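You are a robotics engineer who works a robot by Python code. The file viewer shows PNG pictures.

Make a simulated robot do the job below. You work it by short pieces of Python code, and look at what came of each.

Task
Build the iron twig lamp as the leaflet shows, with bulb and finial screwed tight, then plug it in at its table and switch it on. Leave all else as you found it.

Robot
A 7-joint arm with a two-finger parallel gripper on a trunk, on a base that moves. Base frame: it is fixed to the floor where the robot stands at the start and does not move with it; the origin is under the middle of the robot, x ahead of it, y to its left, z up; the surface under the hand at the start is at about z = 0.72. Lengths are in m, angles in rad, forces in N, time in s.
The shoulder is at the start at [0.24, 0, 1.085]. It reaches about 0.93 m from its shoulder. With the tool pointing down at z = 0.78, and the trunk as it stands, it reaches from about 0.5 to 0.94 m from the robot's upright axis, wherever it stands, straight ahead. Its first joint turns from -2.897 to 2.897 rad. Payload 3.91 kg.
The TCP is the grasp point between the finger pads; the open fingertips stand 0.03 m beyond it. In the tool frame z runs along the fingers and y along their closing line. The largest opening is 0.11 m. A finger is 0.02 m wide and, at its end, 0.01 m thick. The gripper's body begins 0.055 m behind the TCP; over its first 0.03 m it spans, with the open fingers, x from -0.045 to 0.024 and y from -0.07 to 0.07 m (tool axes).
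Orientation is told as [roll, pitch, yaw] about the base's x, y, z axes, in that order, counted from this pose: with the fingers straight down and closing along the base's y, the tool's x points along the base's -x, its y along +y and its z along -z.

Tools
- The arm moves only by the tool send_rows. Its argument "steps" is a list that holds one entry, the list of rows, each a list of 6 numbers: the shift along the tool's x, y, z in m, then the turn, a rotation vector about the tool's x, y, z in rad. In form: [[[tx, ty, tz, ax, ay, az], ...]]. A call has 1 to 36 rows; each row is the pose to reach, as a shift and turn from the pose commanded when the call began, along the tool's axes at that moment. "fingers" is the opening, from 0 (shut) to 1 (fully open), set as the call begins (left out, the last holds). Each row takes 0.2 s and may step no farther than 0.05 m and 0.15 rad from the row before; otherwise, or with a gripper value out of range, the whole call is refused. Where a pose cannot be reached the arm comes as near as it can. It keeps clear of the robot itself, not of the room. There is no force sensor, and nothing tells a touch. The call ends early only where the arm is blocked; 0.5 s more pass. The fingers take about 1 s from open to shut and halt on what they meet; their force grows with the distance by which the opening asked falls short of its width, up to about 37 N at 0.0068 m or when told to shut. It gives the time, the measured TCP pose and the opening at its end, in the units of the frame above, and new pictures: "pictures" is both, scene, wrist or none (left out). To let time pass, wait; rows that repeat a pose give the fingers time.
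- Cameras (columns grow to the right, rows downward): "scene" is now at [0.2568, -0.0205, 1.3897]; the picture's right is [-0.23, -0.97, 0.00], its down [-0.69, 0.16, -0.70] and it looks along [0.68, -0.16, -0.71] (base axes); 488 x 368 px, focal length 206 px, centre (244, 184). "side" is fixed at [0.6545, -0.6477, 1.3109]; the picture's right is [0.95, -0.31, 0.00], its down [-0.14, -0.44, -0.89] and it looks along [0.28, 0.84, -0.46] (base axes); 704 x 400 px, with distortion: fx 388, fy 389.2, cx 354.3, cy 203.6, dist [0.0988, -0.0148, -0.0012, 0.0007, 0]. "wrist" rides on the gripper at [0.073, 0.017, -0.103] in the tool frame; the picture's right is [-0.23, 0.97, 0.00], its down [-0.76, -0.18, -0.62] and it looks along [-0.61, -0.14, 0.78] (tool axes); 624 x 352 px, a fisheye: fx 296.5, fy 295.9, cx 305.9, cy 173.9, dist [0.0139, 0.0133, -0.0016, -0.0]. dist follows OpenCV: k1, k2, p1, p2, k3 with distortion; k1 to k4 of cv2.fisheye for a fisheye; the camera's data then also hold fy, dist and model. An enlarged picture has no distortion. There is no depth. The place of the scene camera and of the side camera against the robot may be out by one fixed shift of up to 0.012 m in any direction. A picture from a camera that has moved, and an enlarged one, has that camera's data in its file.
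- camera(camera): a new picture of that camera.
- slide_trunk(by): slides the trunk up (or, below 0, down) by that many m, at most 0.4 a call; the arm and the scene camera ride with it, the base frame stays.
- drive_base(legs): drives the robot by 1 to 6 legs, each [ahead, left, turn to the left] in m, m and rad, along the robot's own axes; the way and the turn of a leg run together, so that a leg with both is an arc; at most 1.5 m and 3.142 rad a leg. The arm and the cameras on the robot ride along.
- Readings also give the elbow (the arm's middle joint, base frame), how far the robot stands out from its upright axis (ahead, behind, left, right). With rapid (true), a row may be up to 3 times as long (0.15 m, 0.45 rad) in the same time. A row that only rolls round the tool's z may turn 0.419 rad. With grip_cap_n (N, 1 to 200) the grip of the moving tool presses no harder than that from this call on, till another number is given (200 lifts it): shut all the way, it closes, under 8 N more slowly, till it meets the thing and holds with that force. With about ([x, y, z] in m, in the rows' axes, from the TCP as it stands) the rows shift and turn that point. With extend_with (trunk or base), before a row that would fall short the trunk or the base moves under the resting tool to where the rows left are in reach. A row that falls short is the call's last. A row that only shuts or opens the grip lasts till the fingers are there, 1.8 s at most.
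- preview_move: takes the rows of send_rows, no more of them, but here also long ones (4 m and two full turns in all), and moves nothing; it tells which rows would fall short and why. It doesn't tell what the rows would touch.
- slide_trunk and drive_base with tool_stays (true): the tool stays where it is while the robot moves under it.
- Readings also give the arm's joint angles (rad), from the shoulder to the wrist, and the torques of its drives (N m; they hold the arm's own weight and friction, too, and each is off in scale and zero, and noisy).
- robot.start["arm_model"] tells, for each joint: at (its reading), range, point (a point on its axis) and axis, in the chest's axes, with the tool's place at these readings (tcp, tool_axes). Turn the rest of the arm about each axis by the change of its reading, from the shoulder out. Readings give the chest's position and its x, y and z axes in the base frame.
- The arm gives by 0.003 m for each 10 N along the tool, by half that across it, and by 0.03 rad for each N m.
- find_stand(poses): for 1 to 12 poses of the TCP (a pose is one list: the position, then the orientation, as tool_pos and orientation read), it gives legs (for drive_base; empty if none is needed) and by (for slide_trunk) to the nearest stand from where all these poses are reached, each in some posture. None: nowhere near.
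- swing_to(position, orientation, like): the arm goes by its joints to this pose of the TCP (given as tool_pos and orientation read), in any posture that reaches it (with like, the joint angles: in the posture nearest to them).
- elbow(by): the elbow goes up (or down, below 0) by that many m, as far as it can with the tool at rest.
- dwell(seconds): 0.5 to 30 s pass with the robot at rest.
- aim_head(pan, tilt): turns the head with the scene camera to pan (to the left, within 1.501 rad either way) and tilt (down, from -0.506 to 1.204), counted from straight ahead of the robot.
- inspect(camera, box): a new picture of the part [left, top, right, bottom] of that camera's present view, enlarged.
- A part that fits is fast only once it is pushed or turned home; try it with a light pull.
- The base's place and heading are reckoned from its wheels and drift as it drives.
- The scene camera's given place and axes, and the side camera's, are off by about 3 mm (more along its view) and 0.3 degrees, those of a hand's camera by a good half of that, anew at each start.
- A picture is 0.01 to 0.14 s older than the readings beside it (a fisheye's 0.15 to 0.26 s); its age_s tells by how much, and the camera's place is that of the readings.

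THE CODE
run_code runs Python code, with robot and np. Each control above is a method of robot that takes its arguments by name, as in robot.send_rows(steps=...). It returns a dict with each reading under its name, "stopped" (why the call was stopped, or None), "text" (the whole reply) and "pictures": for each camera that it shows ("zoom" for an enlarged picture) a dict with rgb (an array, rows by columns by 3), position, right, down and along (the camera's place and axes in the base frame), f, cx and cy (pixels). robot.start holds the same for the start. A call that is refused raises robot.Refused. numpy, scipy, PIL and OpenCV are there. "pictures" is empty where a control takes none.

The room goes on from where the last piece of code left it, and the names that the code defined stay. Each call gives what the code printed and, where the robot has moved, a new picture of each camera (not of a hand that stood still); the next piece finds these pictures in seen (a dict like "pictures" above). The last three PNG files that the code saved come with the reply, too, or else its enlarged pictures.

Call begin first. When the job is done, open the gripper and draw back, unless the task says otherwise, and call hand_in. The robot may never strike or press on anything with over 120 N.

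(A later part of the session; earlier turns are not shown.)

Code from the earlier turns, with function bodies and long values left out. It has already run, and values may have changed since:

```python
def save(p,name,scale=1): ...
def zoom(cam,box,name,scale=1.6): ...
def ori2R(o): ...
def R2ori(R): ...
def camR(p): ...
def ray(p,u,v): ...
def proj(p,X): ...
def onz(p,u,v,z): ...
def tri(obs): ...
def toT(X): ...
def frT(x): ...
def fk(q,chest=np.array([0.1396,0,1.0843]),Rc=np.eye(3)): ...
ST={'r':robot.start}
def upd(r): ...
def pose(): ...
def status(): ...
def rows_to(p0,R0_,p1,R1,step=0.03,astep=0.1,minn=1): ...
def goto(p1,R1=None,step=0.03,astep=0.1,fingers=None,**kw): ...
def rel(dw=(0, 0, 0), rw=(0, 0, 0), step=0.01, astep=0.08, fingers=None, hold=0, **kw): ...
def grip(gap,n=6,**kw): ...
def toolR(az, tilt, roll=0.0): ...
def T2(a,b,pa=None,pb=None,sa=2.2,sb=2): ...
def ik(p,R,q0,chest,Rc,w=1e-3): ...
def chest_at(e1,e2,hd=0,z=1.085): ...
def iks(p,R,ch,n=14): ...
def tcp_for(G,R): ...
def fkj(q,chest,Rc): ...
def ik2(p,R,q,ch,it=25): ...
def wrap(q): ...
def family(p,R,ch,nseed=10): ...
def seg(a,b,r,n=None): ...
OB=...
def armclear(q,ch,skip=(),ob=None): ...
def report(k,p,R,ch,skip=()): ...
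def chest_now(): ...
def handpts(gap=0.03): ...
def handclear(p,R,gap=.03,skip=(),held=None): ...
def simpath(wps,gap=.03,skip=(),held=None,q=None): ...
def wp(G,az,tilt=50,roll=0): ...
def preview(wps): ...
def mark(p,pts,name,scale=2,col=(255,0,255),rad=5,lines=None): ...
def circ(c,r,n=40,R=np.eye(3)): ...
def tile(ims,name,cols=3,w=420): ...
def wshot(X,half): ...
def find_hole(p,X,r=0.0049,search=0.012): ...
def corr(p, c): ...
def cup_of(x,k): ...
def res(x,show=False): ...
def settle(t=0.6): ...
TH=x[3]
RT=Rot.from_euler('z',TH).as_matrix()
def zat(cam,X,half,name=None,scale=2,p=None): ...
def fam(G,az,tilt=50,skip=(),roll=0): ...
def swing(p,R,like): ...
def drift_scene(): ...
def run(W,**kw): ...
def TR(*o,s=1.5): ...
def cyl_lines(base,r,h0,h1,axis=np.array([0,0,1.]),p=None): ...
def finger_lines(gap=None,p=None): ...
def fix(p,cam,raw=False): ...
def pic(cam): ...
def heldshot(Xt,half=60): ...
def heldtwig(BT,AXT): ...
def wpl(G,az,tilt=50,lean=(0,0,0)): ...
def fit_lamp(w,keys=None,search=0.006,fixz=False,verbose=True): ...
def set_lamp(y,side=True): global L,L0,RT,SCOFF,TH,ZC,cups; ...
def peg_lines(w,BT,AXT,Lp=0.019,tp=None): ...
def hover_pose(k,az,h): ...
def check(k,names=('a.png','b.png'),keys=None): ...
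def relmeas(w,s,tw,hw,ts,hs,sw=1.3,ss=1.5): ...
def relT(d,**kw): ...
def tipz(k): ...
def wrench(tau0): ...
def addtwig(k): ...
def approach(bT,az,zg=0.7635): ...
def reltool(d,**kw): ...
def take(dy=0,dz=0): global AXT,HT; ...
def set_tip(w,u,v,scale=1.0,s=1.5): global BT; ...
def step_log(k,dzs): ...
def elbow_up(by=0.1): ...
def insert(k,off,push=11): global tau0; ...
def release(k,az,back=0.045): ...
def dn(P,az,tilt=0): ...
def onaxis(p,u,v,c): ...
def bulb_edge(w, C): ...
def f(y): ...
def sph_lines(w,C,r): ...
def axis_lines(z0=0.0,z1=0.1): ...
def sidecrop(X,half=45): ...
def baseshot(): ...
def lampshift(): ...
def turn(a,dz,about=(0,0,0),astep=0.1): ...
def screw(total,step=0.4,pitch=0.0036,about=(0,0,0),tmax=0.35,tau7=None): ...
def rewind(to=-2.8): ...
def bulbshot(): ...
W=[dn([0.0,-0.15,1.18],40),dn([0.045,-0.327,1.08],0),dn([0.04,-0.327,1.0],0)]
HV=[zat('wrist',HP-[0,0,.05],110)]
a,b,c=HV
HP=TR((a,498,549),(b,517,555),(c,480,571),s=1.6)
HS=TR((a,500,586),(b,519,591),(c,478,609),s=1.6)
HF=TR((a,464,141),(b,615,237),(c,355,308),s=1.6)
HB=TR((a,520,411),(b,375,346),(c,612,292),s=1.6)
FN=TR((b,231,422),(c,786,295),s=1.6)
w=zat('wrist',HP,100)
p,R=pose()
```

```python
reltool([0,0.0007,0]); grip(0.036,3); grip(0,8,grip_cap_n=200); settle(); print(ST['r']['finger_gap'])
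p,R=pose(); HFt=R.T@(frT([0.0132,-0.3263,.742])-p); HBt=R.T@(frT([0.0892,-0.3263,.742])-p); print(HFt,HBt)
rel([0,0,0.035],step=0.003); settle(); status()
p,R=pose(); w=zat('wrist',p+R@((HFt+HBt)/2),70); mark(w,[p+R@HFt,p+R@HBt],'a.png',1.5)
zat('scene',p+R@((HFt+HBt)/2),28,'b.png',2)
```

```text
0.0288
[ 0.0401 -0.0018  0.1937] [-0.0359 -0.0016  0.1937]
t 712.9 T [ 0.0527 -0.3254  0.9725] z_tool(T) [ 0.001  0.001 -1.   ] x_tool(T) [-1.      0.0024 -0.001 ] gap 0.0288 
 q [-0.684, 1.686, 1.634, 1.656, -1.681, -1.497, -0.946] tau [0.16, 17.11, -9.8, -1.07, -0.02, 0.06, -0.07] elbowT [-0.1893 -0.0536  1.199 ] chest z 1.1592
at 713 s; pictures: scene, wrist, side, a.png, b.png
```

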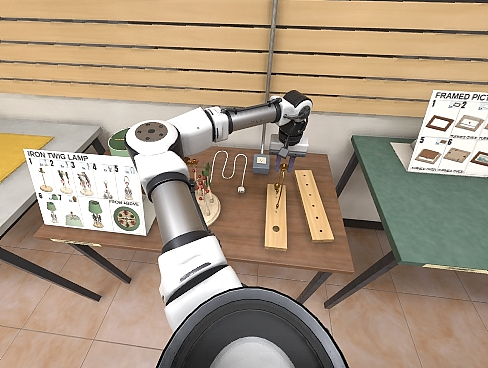

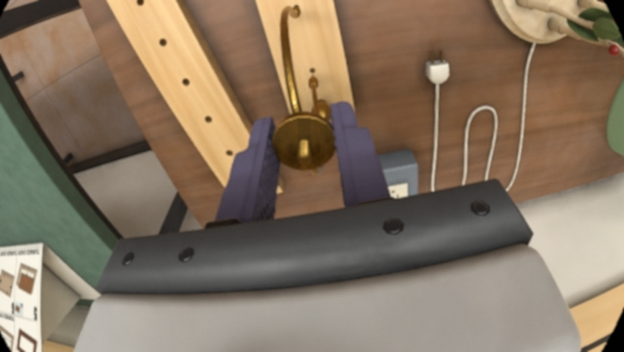

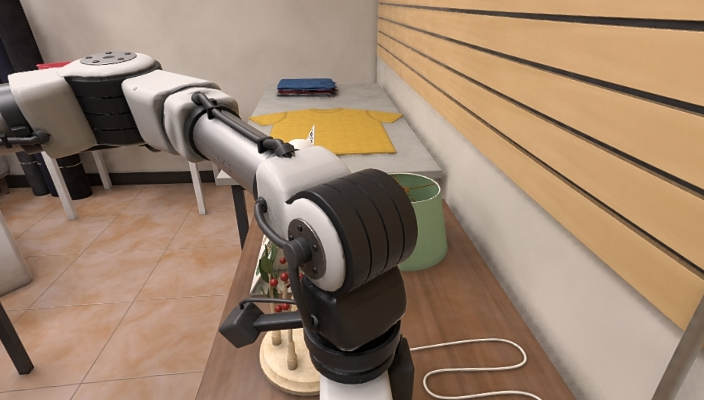

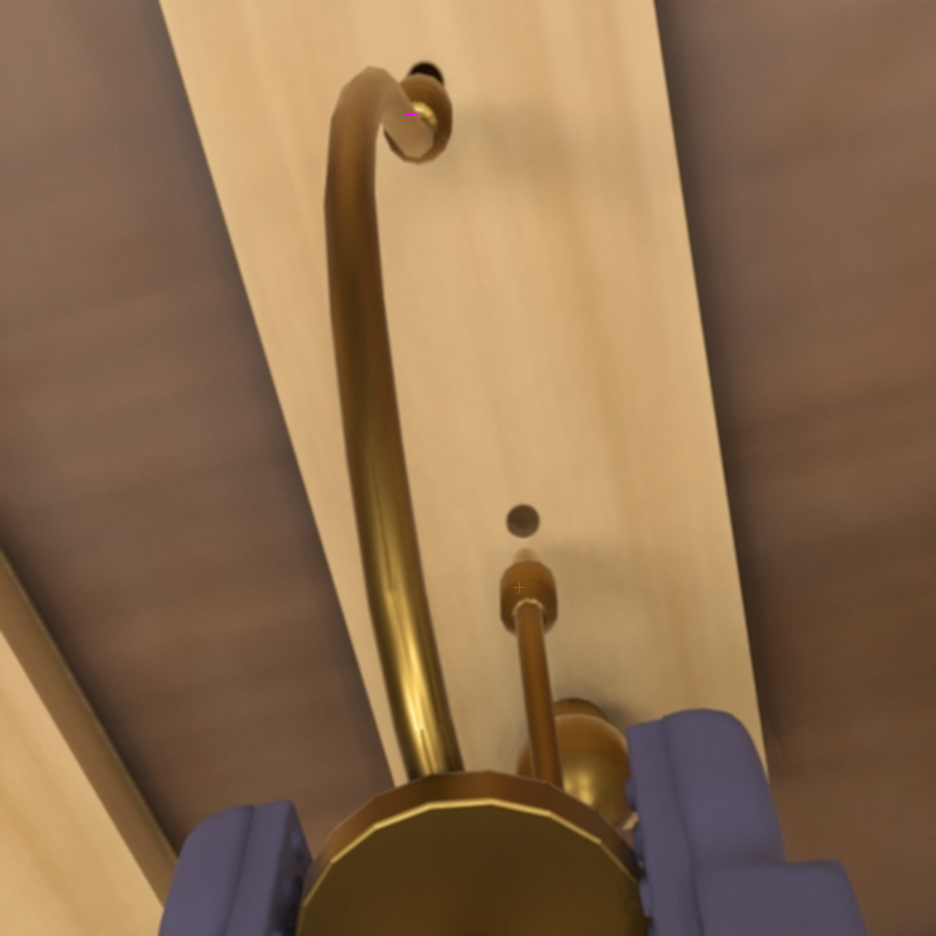

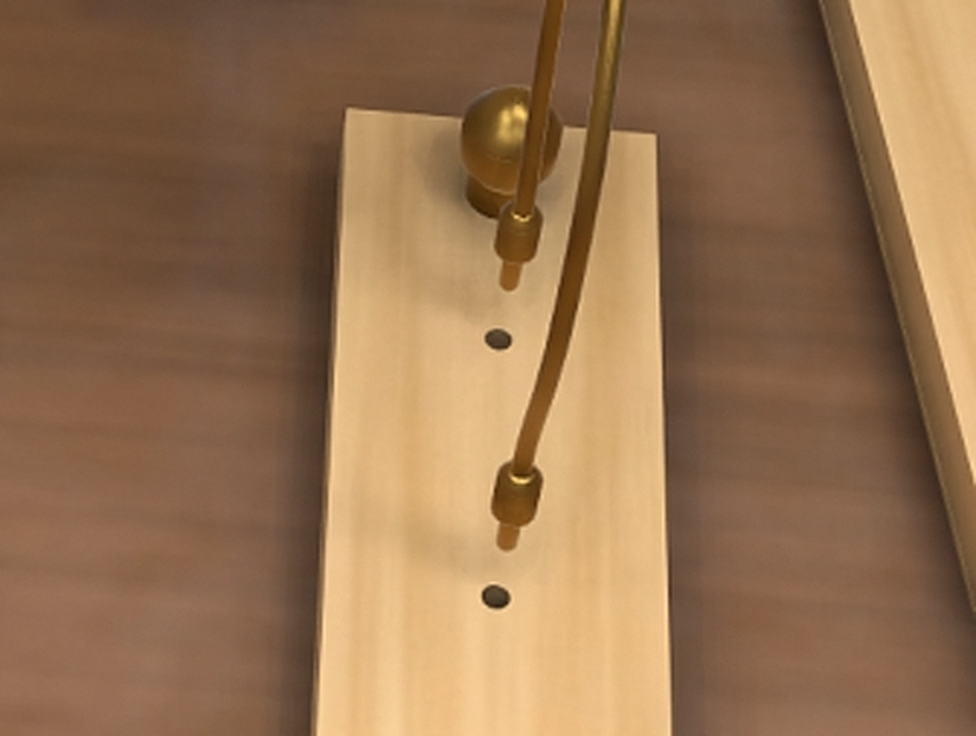

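```python
OB.pop('harp',None)
HH=np.r_[seg([.038,0,.205],[.05,0,.1],.005),seg([-.038,0,.205],[-.05,0,.1],.005),seg([.05,0,.1],[.03,0,.025],.004),seg([-.05,0,.1],[-.03,0,.025],.004)]
W=[dn([0.06,-0.31,1.10],-10),dn([0.07,-0.2,1.23],-60),dn([0.07,-0.1,1.235],-90),dn([0.06,0,1.232],-90),dn([0.0,0,1.228],-90),dn([0.0,0,1.2],-90)]
simpath(W,gap=.03,held=HH); r=preview(W)
W2=[dn([0.0,-0.31,1.10],-10),dn([-0.07,-0.2,1.23],-60),dn([-0.09,-0.1,1.235],-90),dn([-0.08,0,1.232],-90),dn([0.0,0,1.228],-90),dn([0.0,0,1.2],-90)]
simpath(W2,gap=.03,held=HH); r=preview(W2)
```

```text
wp [ 0.06 -0.31  1.1 ] True arm 0.115 sock hand 0.032 fin lim 0.33 j6 [-0.69  1.84  1.46  1.55 -1.83 -1.68 -0.69] elb [-0.2  -0.06  1.26]
wp [ 0.07 -0.2   1.23] True arm 0.155 sock hand 0.112 LBR lim 0.07 j6 [-0.78  1.93  1.28  1.28 -1.85 -1.94  0.46] elb [-0.22 -0.04  1.3 ]
wp [ 0.07  -0.1    1.235] True arm 0.194 sock hand 0.052 sock lim 0.02 j6 [-0.88  1.9   1.24  1.17 -1.77 -1.99  1.2 ] elb [-0.25 -0.02  1.29]
wp [0.06  0.    1.232] True arm 0.170 sock hand 0.028 sock lim 0.01 j6 [-0.97  1.89  1.26  1.03 -1.71 -2.    1.45] elb [-0.27  0.    1.28]
wp [0.    0.    1.228] True arm 0.159 sock hand 0.007 sock lim 0.00 j6 [-1.16  1.86  1.18  1.32 -1.78 -2.01  1.33] elb [-0.32  0.04  1.27]
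wp [0.  0.  1.2] True arm 0.131 sock hand -0.015 sock lim 0.02 j6 [-1.19  1.82  1.2   1.38 -1.76 -1.97  1.31] elb [-0.33  0.05  1.26]
every row is in reach
wp [-0.   -0.31  1.1 ] True arm 0.116 sock hand 0.039 fin lim 0.32 j2 [-0.81  1.84  1.41  1.79 -1.87 -1.66 -0.82] elb [-0.22 -0.03  1.26]
wp [-0.07 -0.2   1.23] True arm 0.176 sock hand 0.121 LFR lim 0.02 j6 [-1.08  1.85  1.04  1.81 -2.01 -1.98  0.16] elb [-0.3   0.03  1.28]
wp [-0.09  -0.1    1.235] True arm 0.201 sock hand 0.061 sock lim -0.14 j6 [-1.22  1.73  0.94  1.78 -1.9  -2.14  0.87] elb [-0.34  0.06  1.24]
wp [-0.08  -0.     1.232] True arm 0.176 sock hand 0.023 sock lim -0.17 j6 [-1.3   1.7   0.95  1.6  -1.75 -2.18  1.19] elb [-0.36  0.08  1.23]
wp [0.    0.    1.228] True arm 0.159 sock hand 0.007 sock lim -0.16 j6 [-1.11  1.76  1.05  1.32 -1.64 -2.12  1.31] elb [-0.3   0.05  1.24]
wp [0.  0.  1.2] True arm 0.131 sock hand -0.015 sock lim -0.10 j6 [-1.13  1.71  1.07  1.38 -1.62 -2.09  1.29] elb [-0.31  0.05  1.22]
every row is in reach
at 713 s; pictures: scene, wrist, side
```

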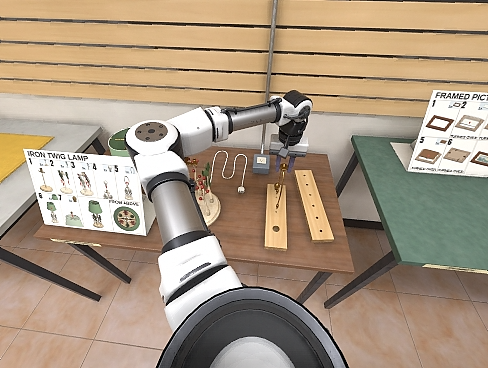

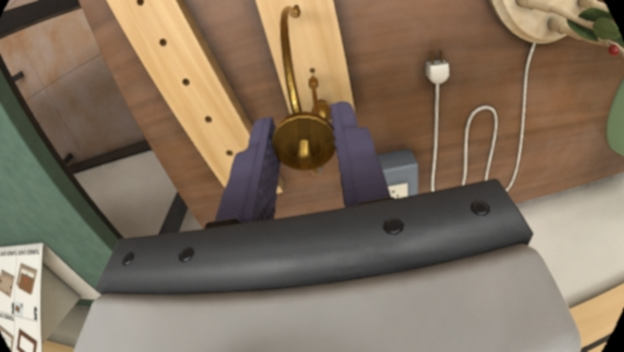

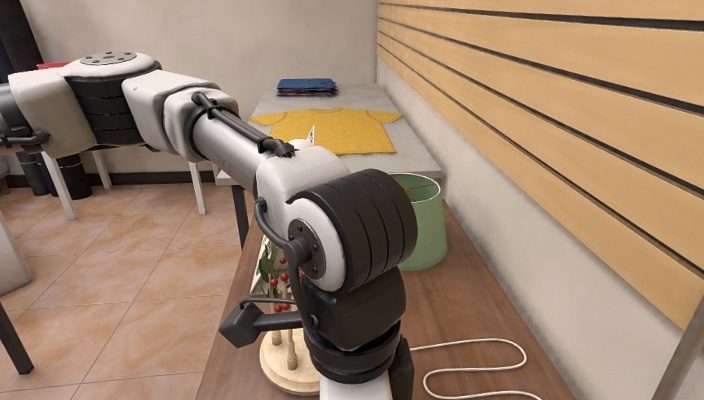

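```python
run([dn([0.06,-0.32,1.05],0)]); run([dn([0.07,-0.22,1.2],-50)],astep=0.08); elbow_up(0.05)
run([dn([0.07,-0.1,1.235],-90)],astep=0.08); elbow_up(0.03); run([dn([0.06,0,1.232],-90)],step=0.02)
TF=np.array([0.040,-0.0003,0.2077]); TB=np.array([-0.036,-0.0003,0.2077])
def harp_shots(ws=True):
    p,R=pose(); f,b_=p+R@TF,p+R@TB
    s=zat('side',(b_+frT([0,-.038,1.01]))/2,45); c=zat('scene',(f+b_)/2*0.5+frT([0,0,1.01])*0.5,24)
    mark(s,[f,b_,frT([0,-.038,1.008])],'a.png',1.5); mark(c,[f,b_,frT([0,-.038,1.008]),frT([0,.038,1.008])],'b.png',2)
    w=zat('wrist',(f+frT([0,.038,1.008]))/2,50); mark(w,[f,b_,frT([0,.038,1.008])],'c.png',1.3)
    return s,c,w
s,c,w=harp_shots()
```

```text
t 714.7 T [ 0.0595 -0.3192  1.049 ] z_tool(T) [-0.     0.001 -1.   ] x_tool(T) [-1.     -0.0036 -0.    ] gap 0.0288 
 q [-0.681, 1.785, 1.538, 1.592, -1.785, -1.597, -0.906] tau [-0.14, 17.09, -9.39, -1.75, -0.01, 0.0, 0.05] elbowT [-0.1889 -0.0593  1.2362] chest z 1.159
arm clear 0.134 sock
t 717.9 T [ 0.0702 -0.2211  1.1992] z_tool(T) [-0.0047 -0.0053 -1.    ] x_tool(T) [-0.6468  0.7627 -0.001 ] gap 0.0288 
 q [-0.775, 1.906, 1.318, 1.349, -1.866, -1.88, 0.218] tau [-0.29, 17.4, -8.51, -1.97, 0.02, 0.08, -0.03] elbowT [-0.2227 -0.0447  1.29  ] chest z 1.1595
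arm clear 0.184 sock
t 719.5 T [ 0.0701 -0.221   1.1991] z_tool(T) [-0.0047 -0.0053 -1.    ] x_tool(T) [-0.6468  0.7627 -0.001 ] gap 0.0288 
 q [-0.803, 2.066, 1.51, 1.351, -2.054, -1.728, 0.281] tau [-0.07, 16.45, -8.54, -3.61, 0.02, 0.03, -0.01] elbowT [-0.2381 -0.0515  1.3338] chest z 1.1603
arm clear 0.224 sock
t 722.2 T [ 0.0696 -0.0999  1.2343] z_tool(T) [ 0.005  0.007 -1.   ] x_tool(T) [-0.0004  1.      0.007 ] gap 0.0288 
 q [-0.908, 1.986, 1.36, 1.171, -1.883, -1.908, 1.227] tau [-0.66, 18.27, -8.07, -2.14, -0.06, 0.05, -0.03] elbowT [-0.2579 -0.0211  1.3102] chest z 1.1574
arm clear 0.195 sock
t 723.7 T [ 0.0698 -0.0994  1.2344] z_tool(T) [ 0.004  0.003 -1.   ] x_tool(T) [0.0066 1.     0.003 ] gap 0.0288 
 q [-0.925, 2.1, 1.529, 1.173, -2.049, -1.798, 1.278] tau [-0.26, 17.44, -7.38, -3.66, 0.07, 0.03, -0.03] elbowT [-0.2759 -0.0271  1.3436] chest z 1.1591
arm clear 0.195 sock
t 725.6 T [0.0598 0.0014 1.2328] z_tool(T) [ 0.005  0.    -1.   ] x_tool(T) [-0.0044  1.      0.    ] gap 0.0288 
 q [-0.995, 2.028, 1.487, 1.018, -1.929, -1.868, 1.487] tau [-0.35, 19.69, -7.35, -2.52, -0.03, 0.05, -0.05] elbowT [-0.2816 -0.0038  1.3203] chest z 1.157
arm clear 0.170 sock
at 726 s; pictures: scene, wrist, side, a.png, b.png, c.png
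```

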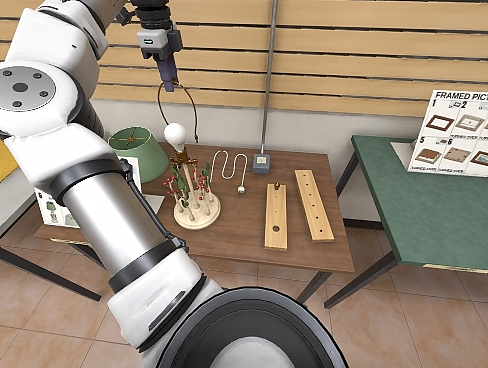

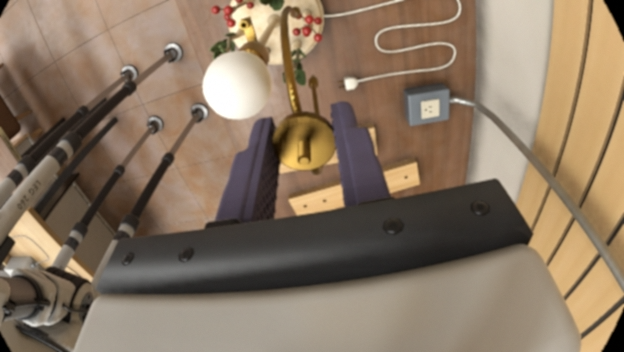

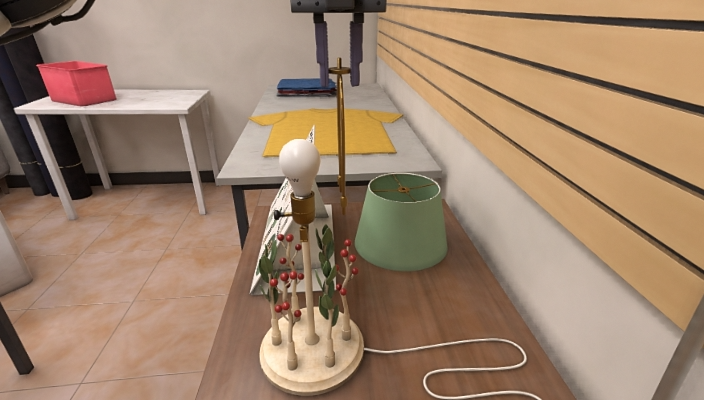

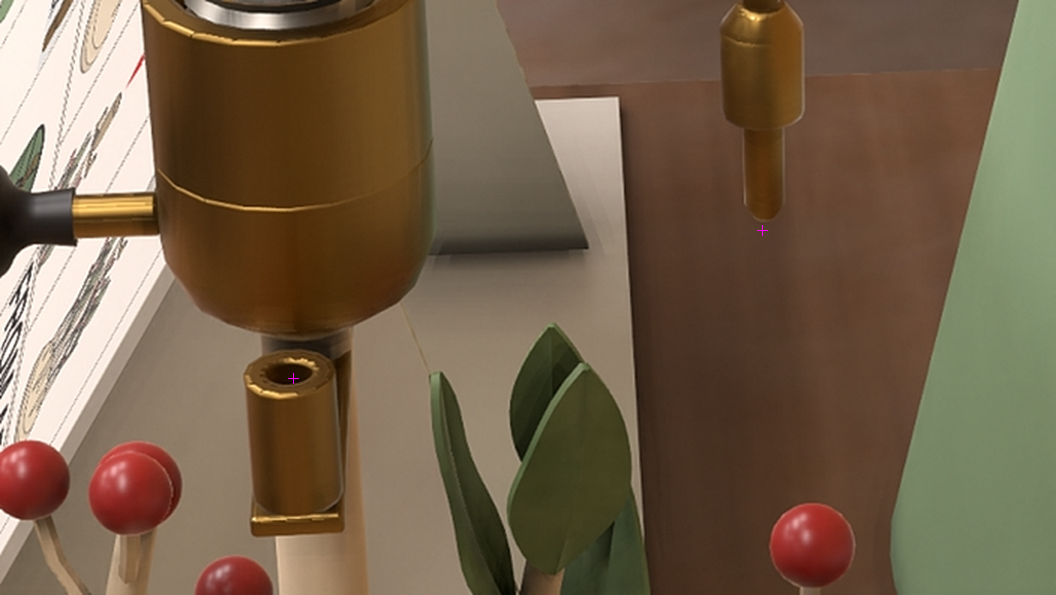

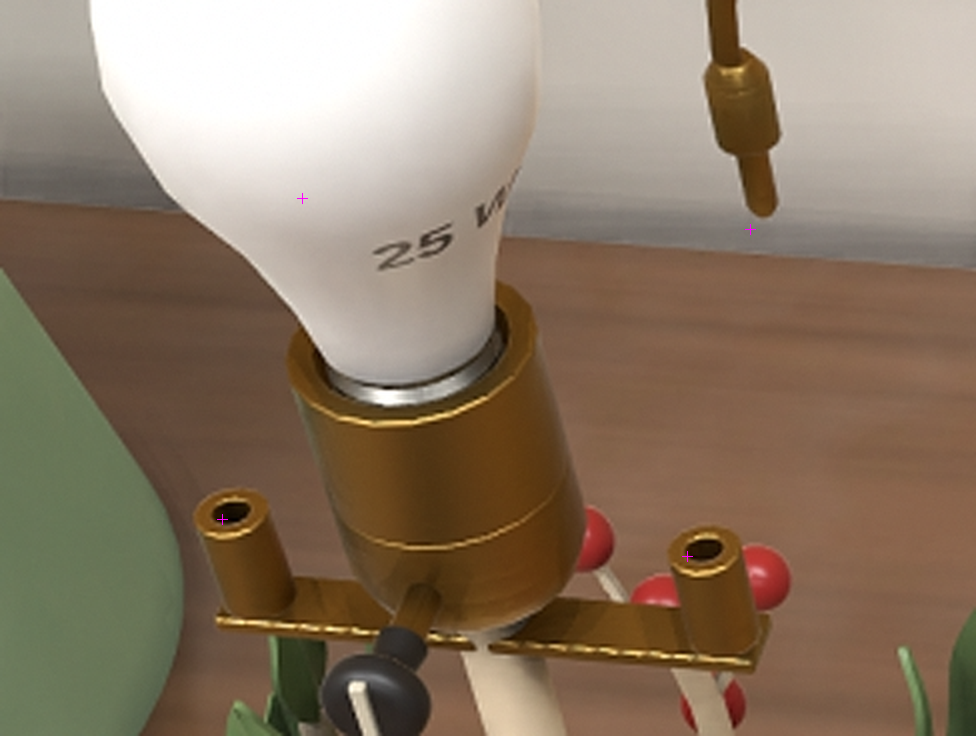

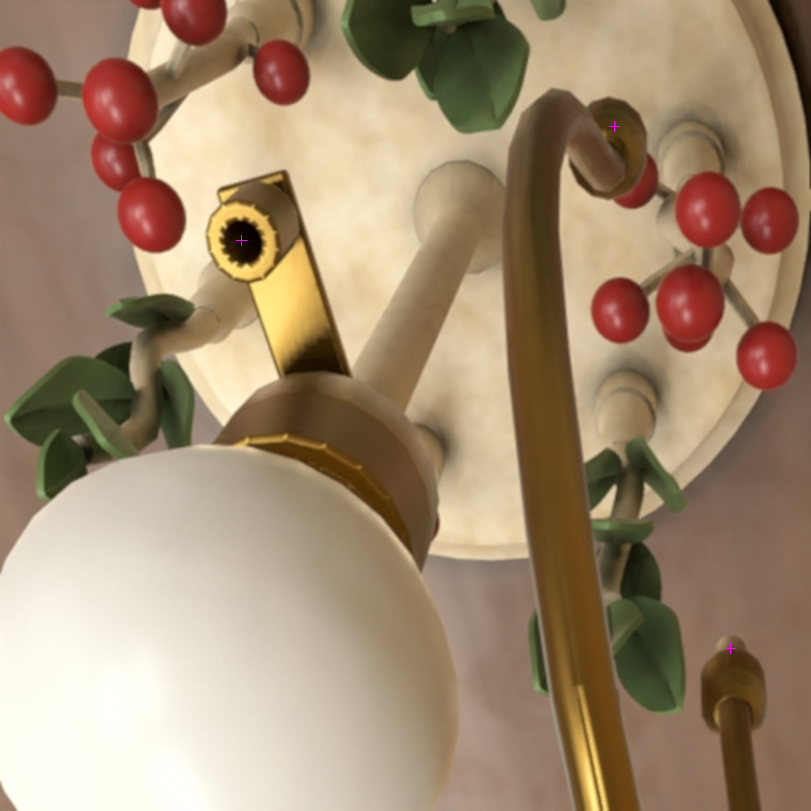

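```python
run([dn([0.03,-0.002,1.228],-90)],step=0.01); run([dn([0.0,-0.002,1.224],-90)],step=0.008)
s,c,w=harp_shots()
p,R=pose(); print(toT(p+R@TF),toT(p+R@TB))
```

```text
t 727.4 T [ 0.0316 -0.0037  1.2277] z_tool(T) [-0.006 -0.    -1.   ] x_tool(T) [-0.0034  1.      0.    ] gap 0.0288 
 q [-1.107, 2.033, 1.45, 1.19, -1.97, -1.845, 1.419] tau [-0.34, 18.29, -7.7, -2.87, 0.01, 0.0, 0.01] elbowT [-0.3132  0.018   1.3253] chest z 1.1588
arm clear 0.160 sock
t 729.2 T [-0.0008 -0.0019  1.2236] z_tool(T) [-0.005 -0.002 -1.   ] x_tool(T) [ 0.0066  1.     -0.002 ] gap 0.0288 
 q [-1.22, 2.037, 1.408, 1.335, -2.0, -1.822, 1.386] tau [-0.33, 17.1, -8.31, -2.9, 0.01, 0.04, 0.03] elbowT [-0.3443  0.0323  1.3253] chest z 1.1594
arm clear 0.155 sock
[-0.0019  0.0377  1.0158] [-0.0024 -0.0383  1.016 ]
at 729 s; pictures: scene, wrist, side, a.png, b.png, c.png
```

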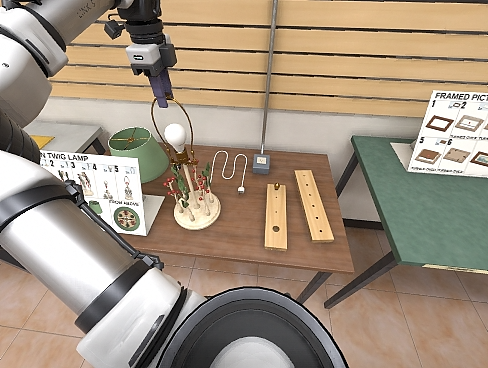

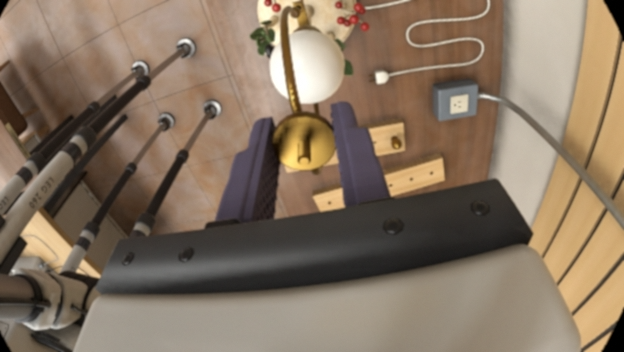

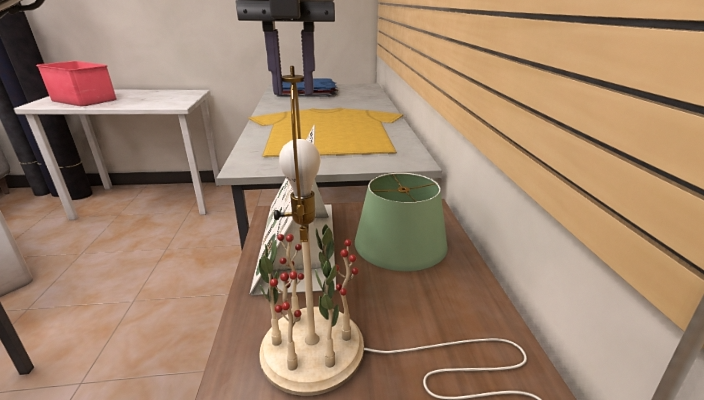

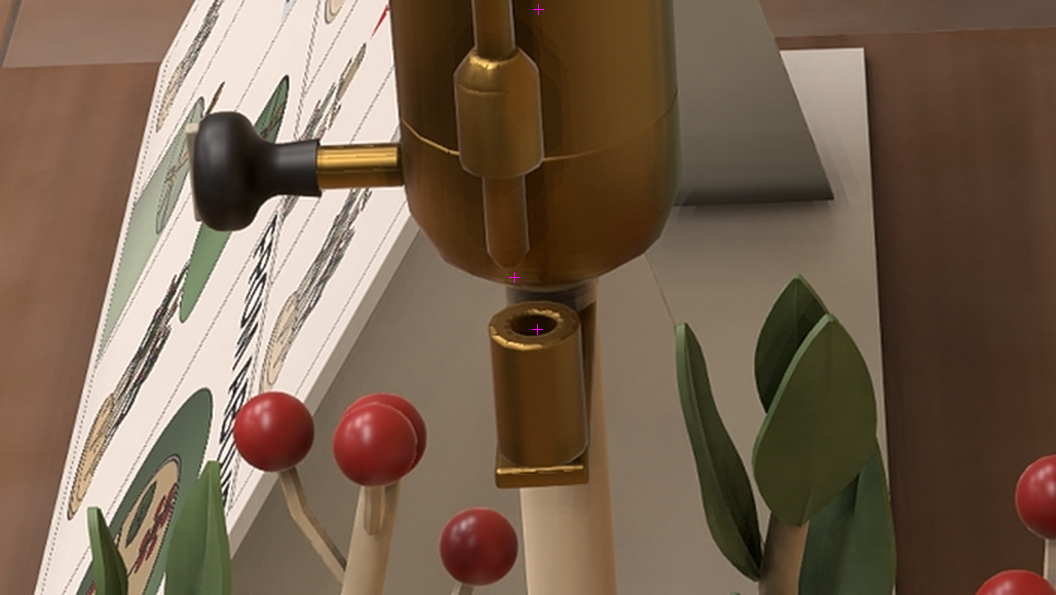

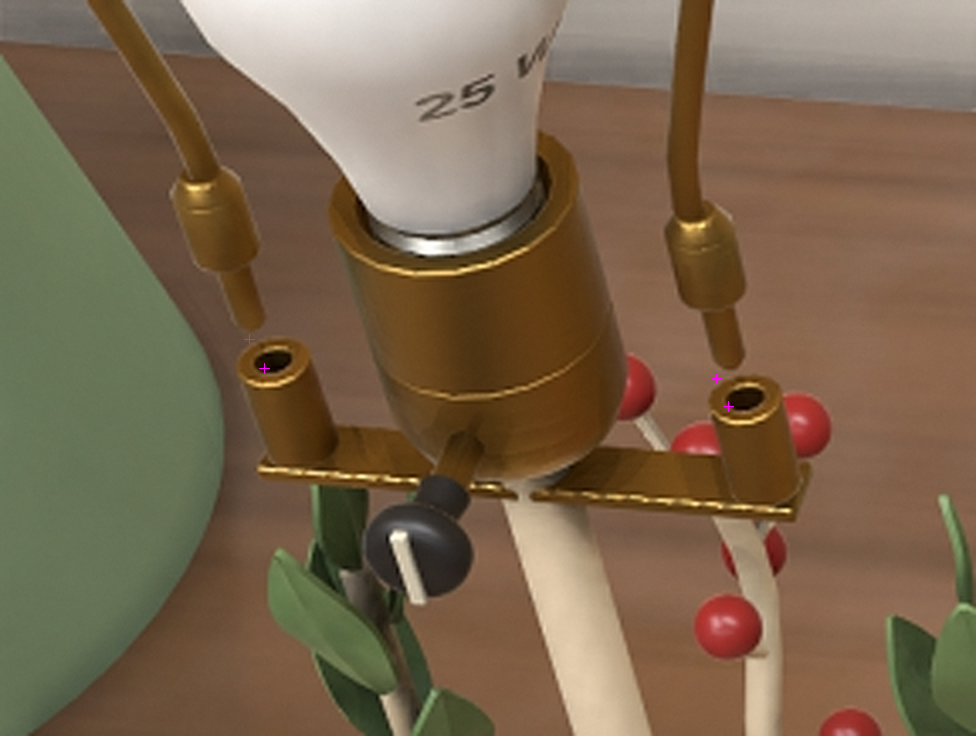

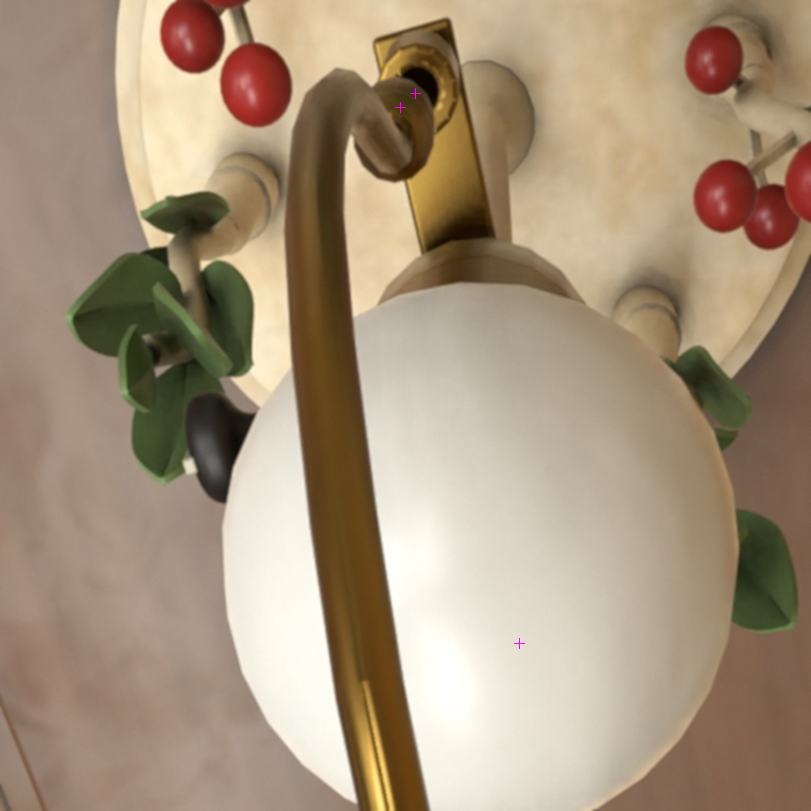

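```python
def T3(*o): return tri([(p_,u/k,v/k) for p_,u,v,k in o])
tR_,e1=T3((s,509,260,1.5),(c,731,361,2)); hR_,e2=T3((s,534,324,1.5),(c,745,398,2)); print('R',(tR_-hR_)@RT,e1,e2,toT(hR_))
tL_,e1=T3((w,400,108,1.3),(c,252,324,2)); hL_,e2=T3((w,417,88,1.3),(c,273,360,2)); print('L',(tL_-hL_)@RT,e1,e2,toT(hL_))
off=((tR_-hR_)+(tL_-hL_))@RT/2
relT([-off[0],-off[1],-0.004],step=0.001)
s,c,w=harp_shots()
```

```text
R [-0.0025 -0.0003  0.0098] [0.0001, 0.0001] [0.0002, 0.0002] [-0.0003 -0.0411  1.0106]
L [-0.0025 -0.0004  0.0099] [0.0007, 0.0007] [0.001, 0.001] [0.001  0.0379 1.0086]
at 731 s; pictures: scene, wrist, side, a.png, b.png, c.png
```

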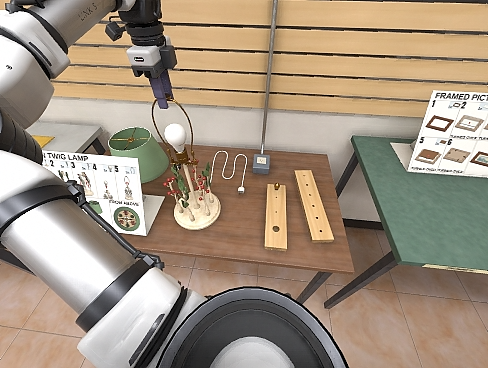

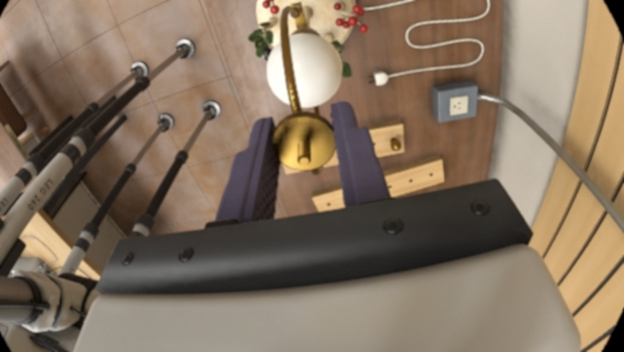

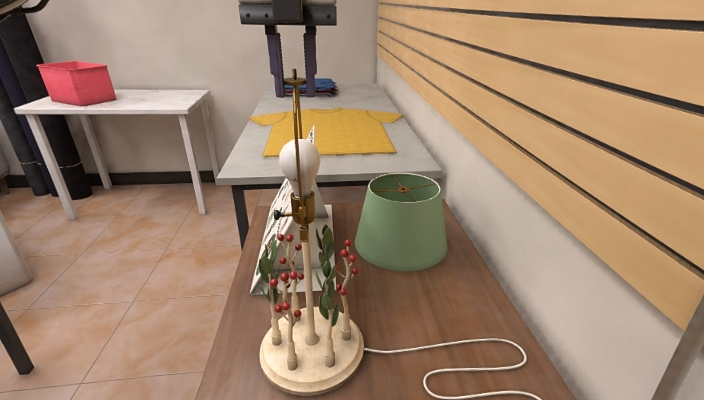

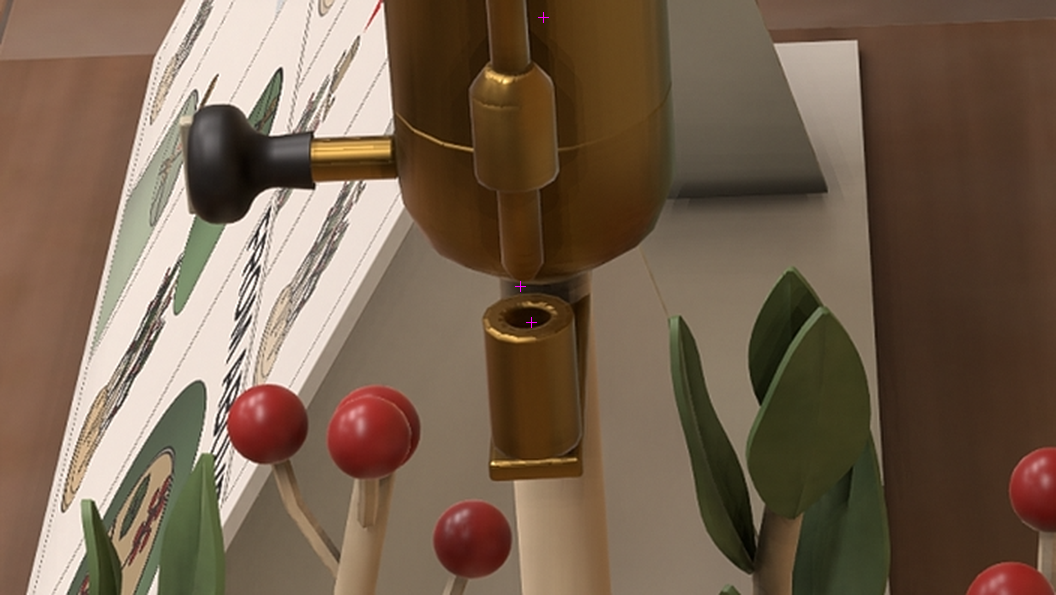

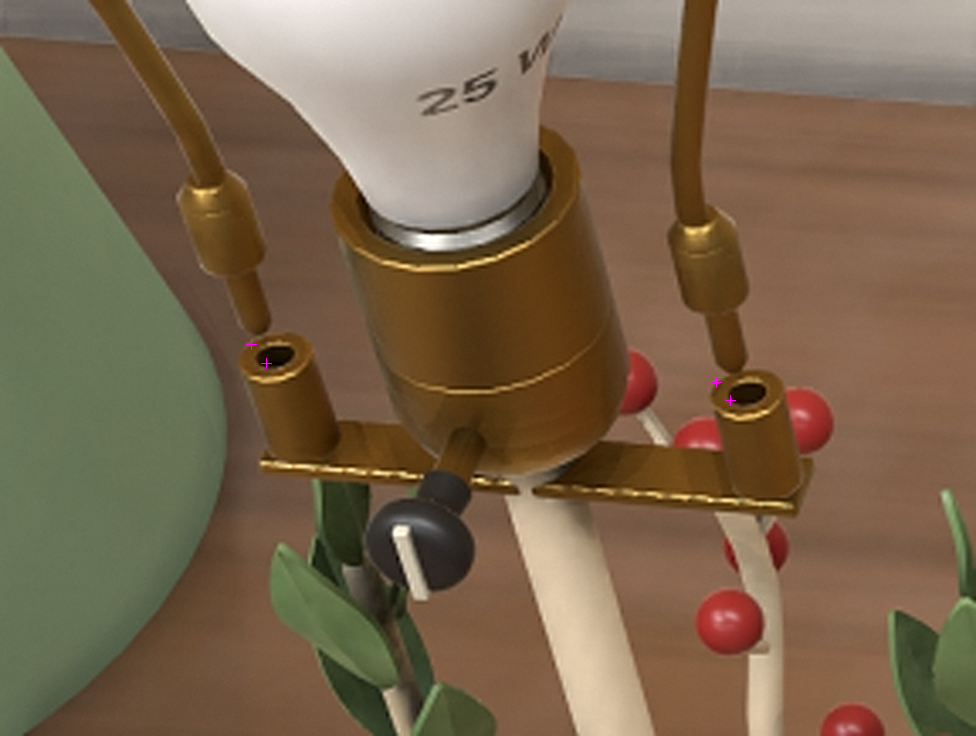

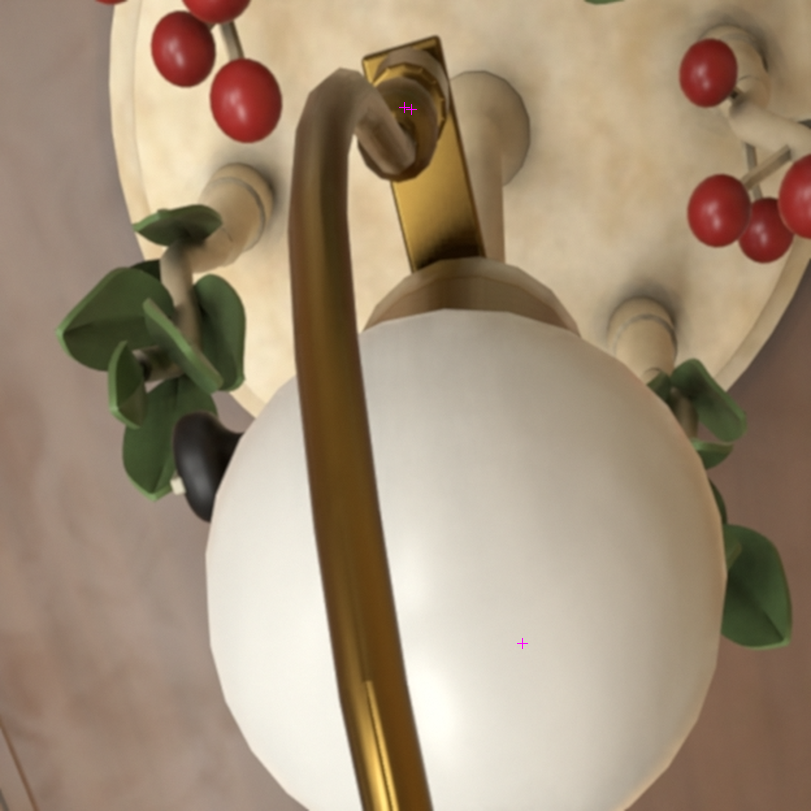

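```python
tR_,e1=T3((s,522,274,1.5),(c,734,364,2)); hR_,e2=T3((s,528,317,1.5),(c,748,393,2)); off=(tR_-hR_)@RT; print('R',off,e1,e2)
relT([-off[0],-off[1],-(off[2]-0.0025)],step=0.001)
s,c,w=harp_shots()
```

```text
R [-0.0003  0.0009  0.006 ] [0.0, 0.0] [0.0002, 0.0002]
at 733 s; pictures: scene, wrist, side, a.png, b.png, c.png
```

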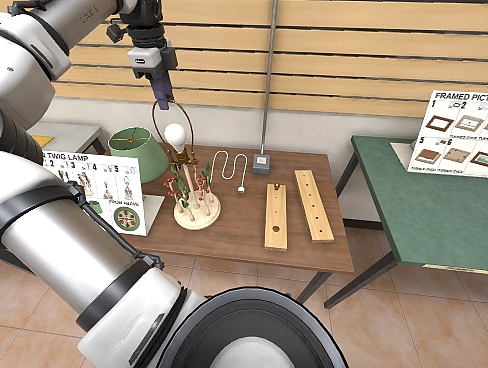

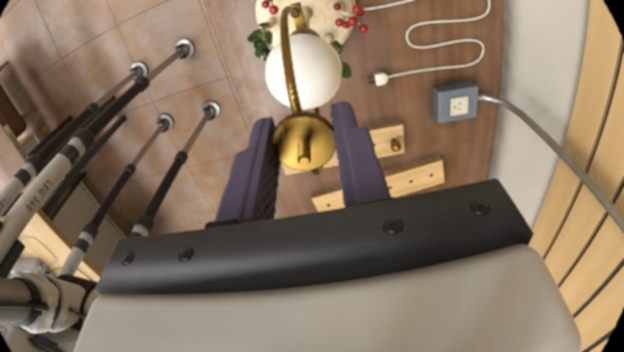

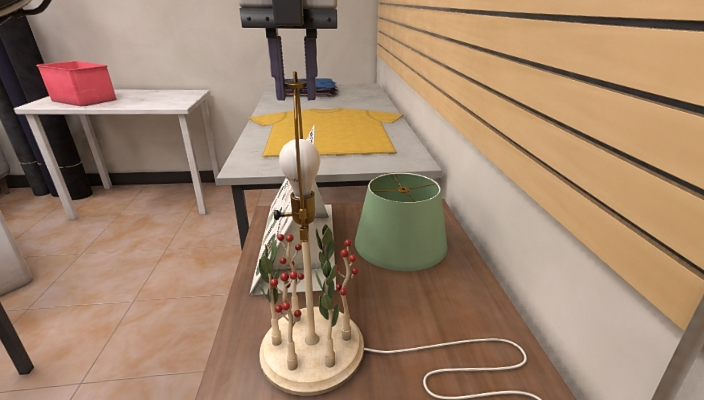

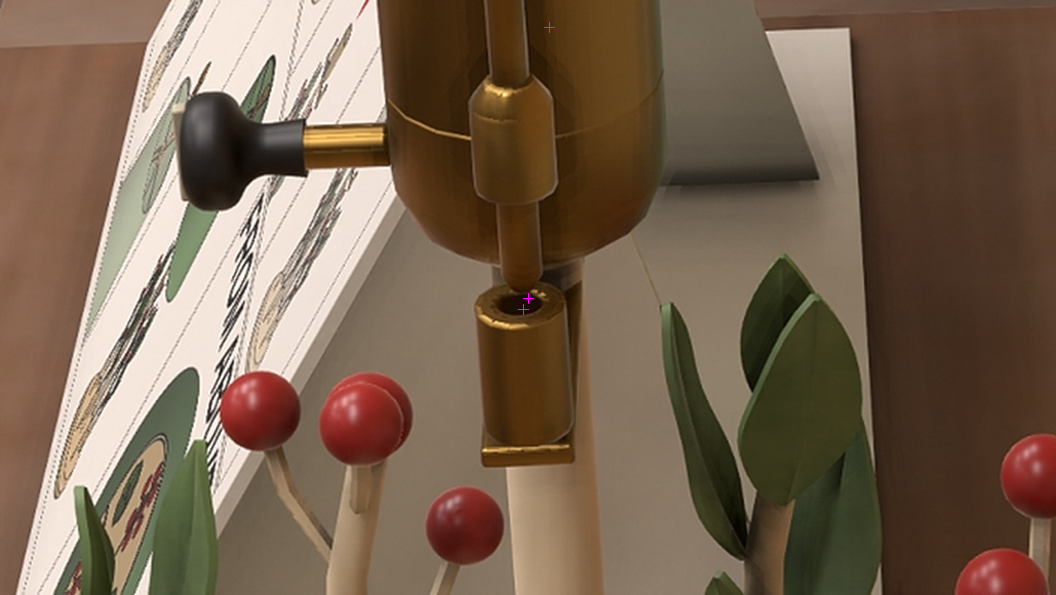

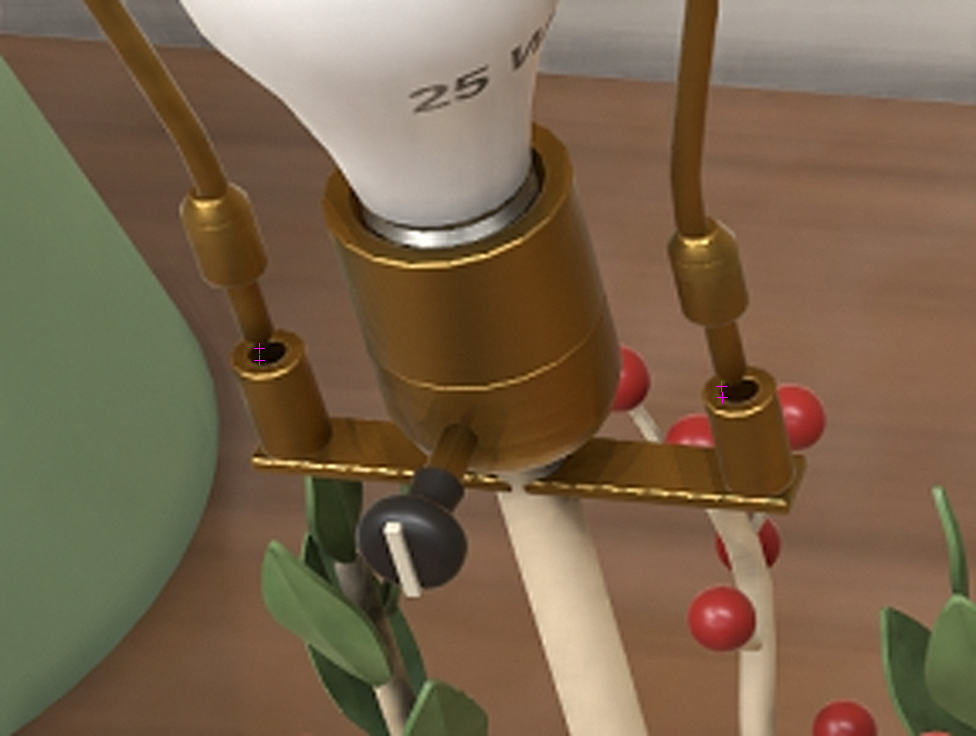

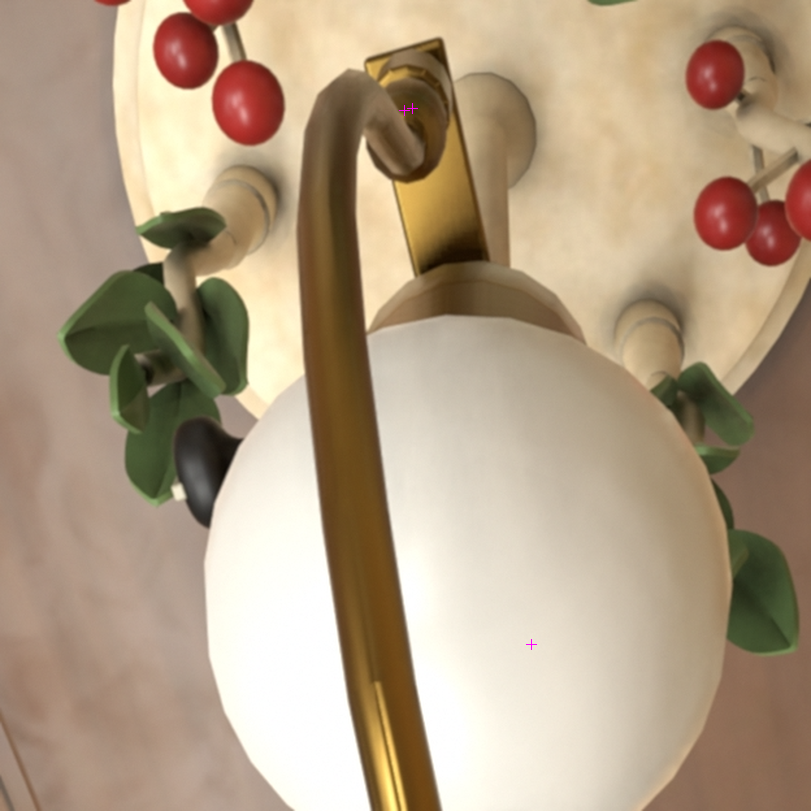

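```python
status()
harp_shots()
```

```text
t 732.9 T [ 0.0023 -0.0015  1.2172] z_tool(T) [-0.005 -0.002 -1.   ] x_tool(T) [ 0.0066  1.     -0.002 ] gap 0.0288 
 q [-1.215, 2.025, 1.415, 1.337, -1.99, -1.815, 1.384] tau [-0.36, 17.24, -8.21, -3.08, 0.04, 0.08, -0.02] elbowT [-0.3415  0.0323  1.3241] chest z 1.1594
at 733 s; pictures: a.png, b.png, c.png
```

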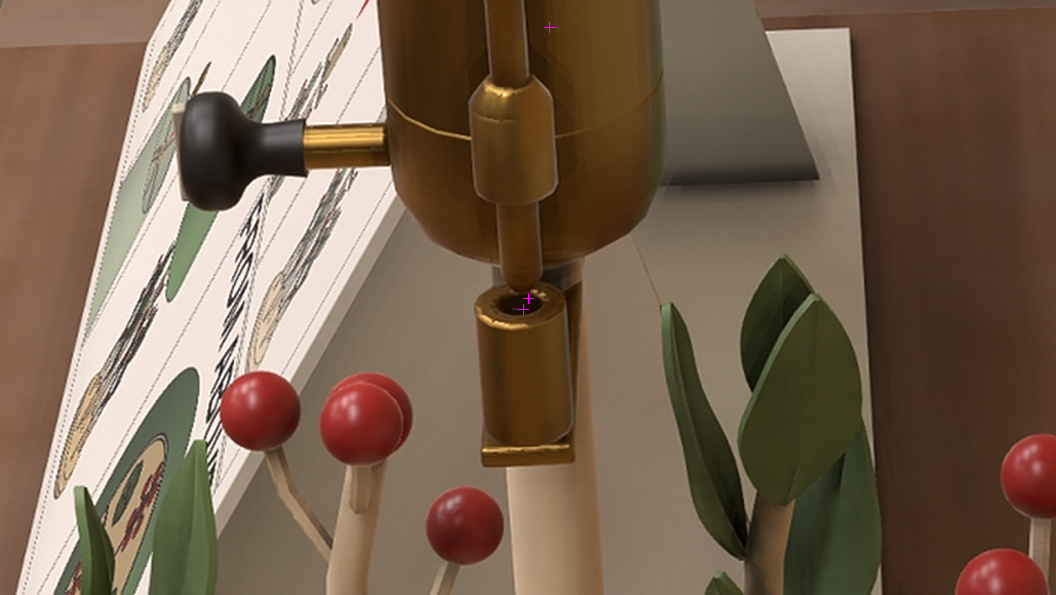

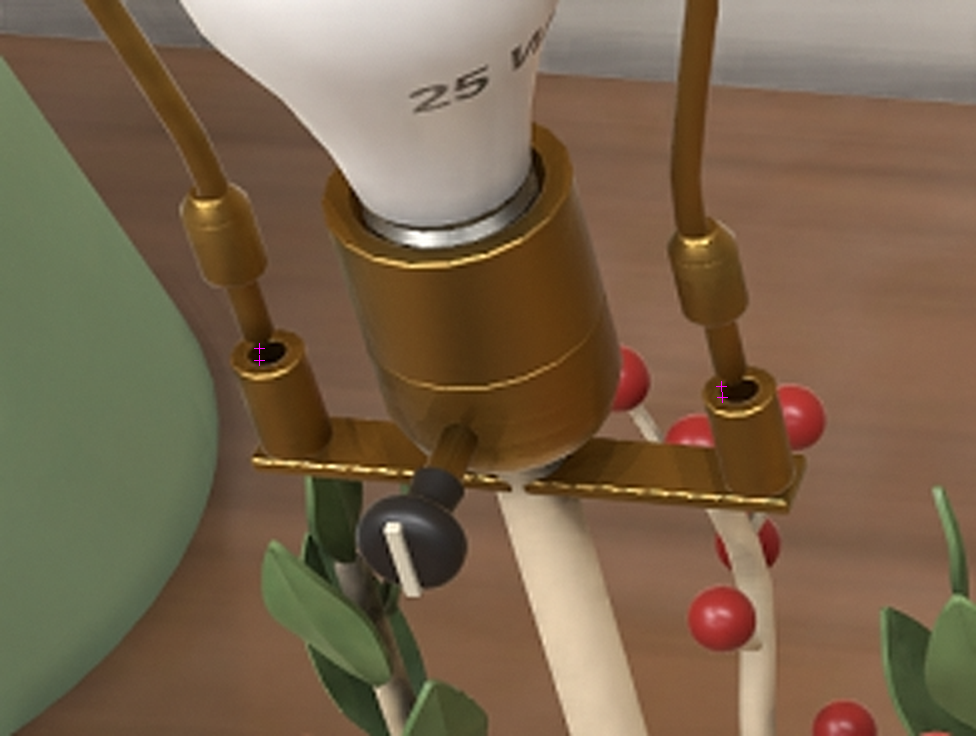

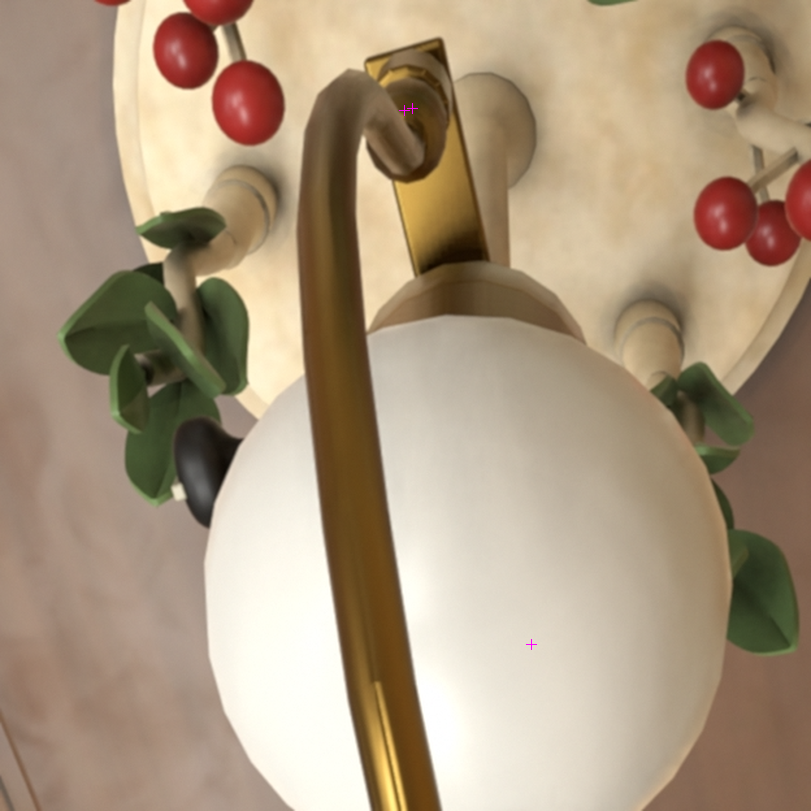

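```python
relT([0,-0.0003,0.0])
tau0=np.array(ST['r']['joint torques'])
for i in range(4):
    relT([0,0,-0.0018]); F=wrench(tau0); print(toT(pose()[0]),F)
    if F[2]>7: break
harp_shots()
```

```text
[ 0.0026 -0.0019  1.2149] [ 2.0619  0.7434 -0.4421]
[ 0.0025 -0.0022  1.2137] [-1.1983  1.0996 -0.5965]
[ 0.0023 -0.0021  1.2121] [ 0.2739  0.192  -0.7034]
[ 0.0023 -0.003   1.2092] [-0.4379  1.1449 -0.0498]
at 738 s; pictures: scene, wrist, side, a.png, b.png, c.png
```

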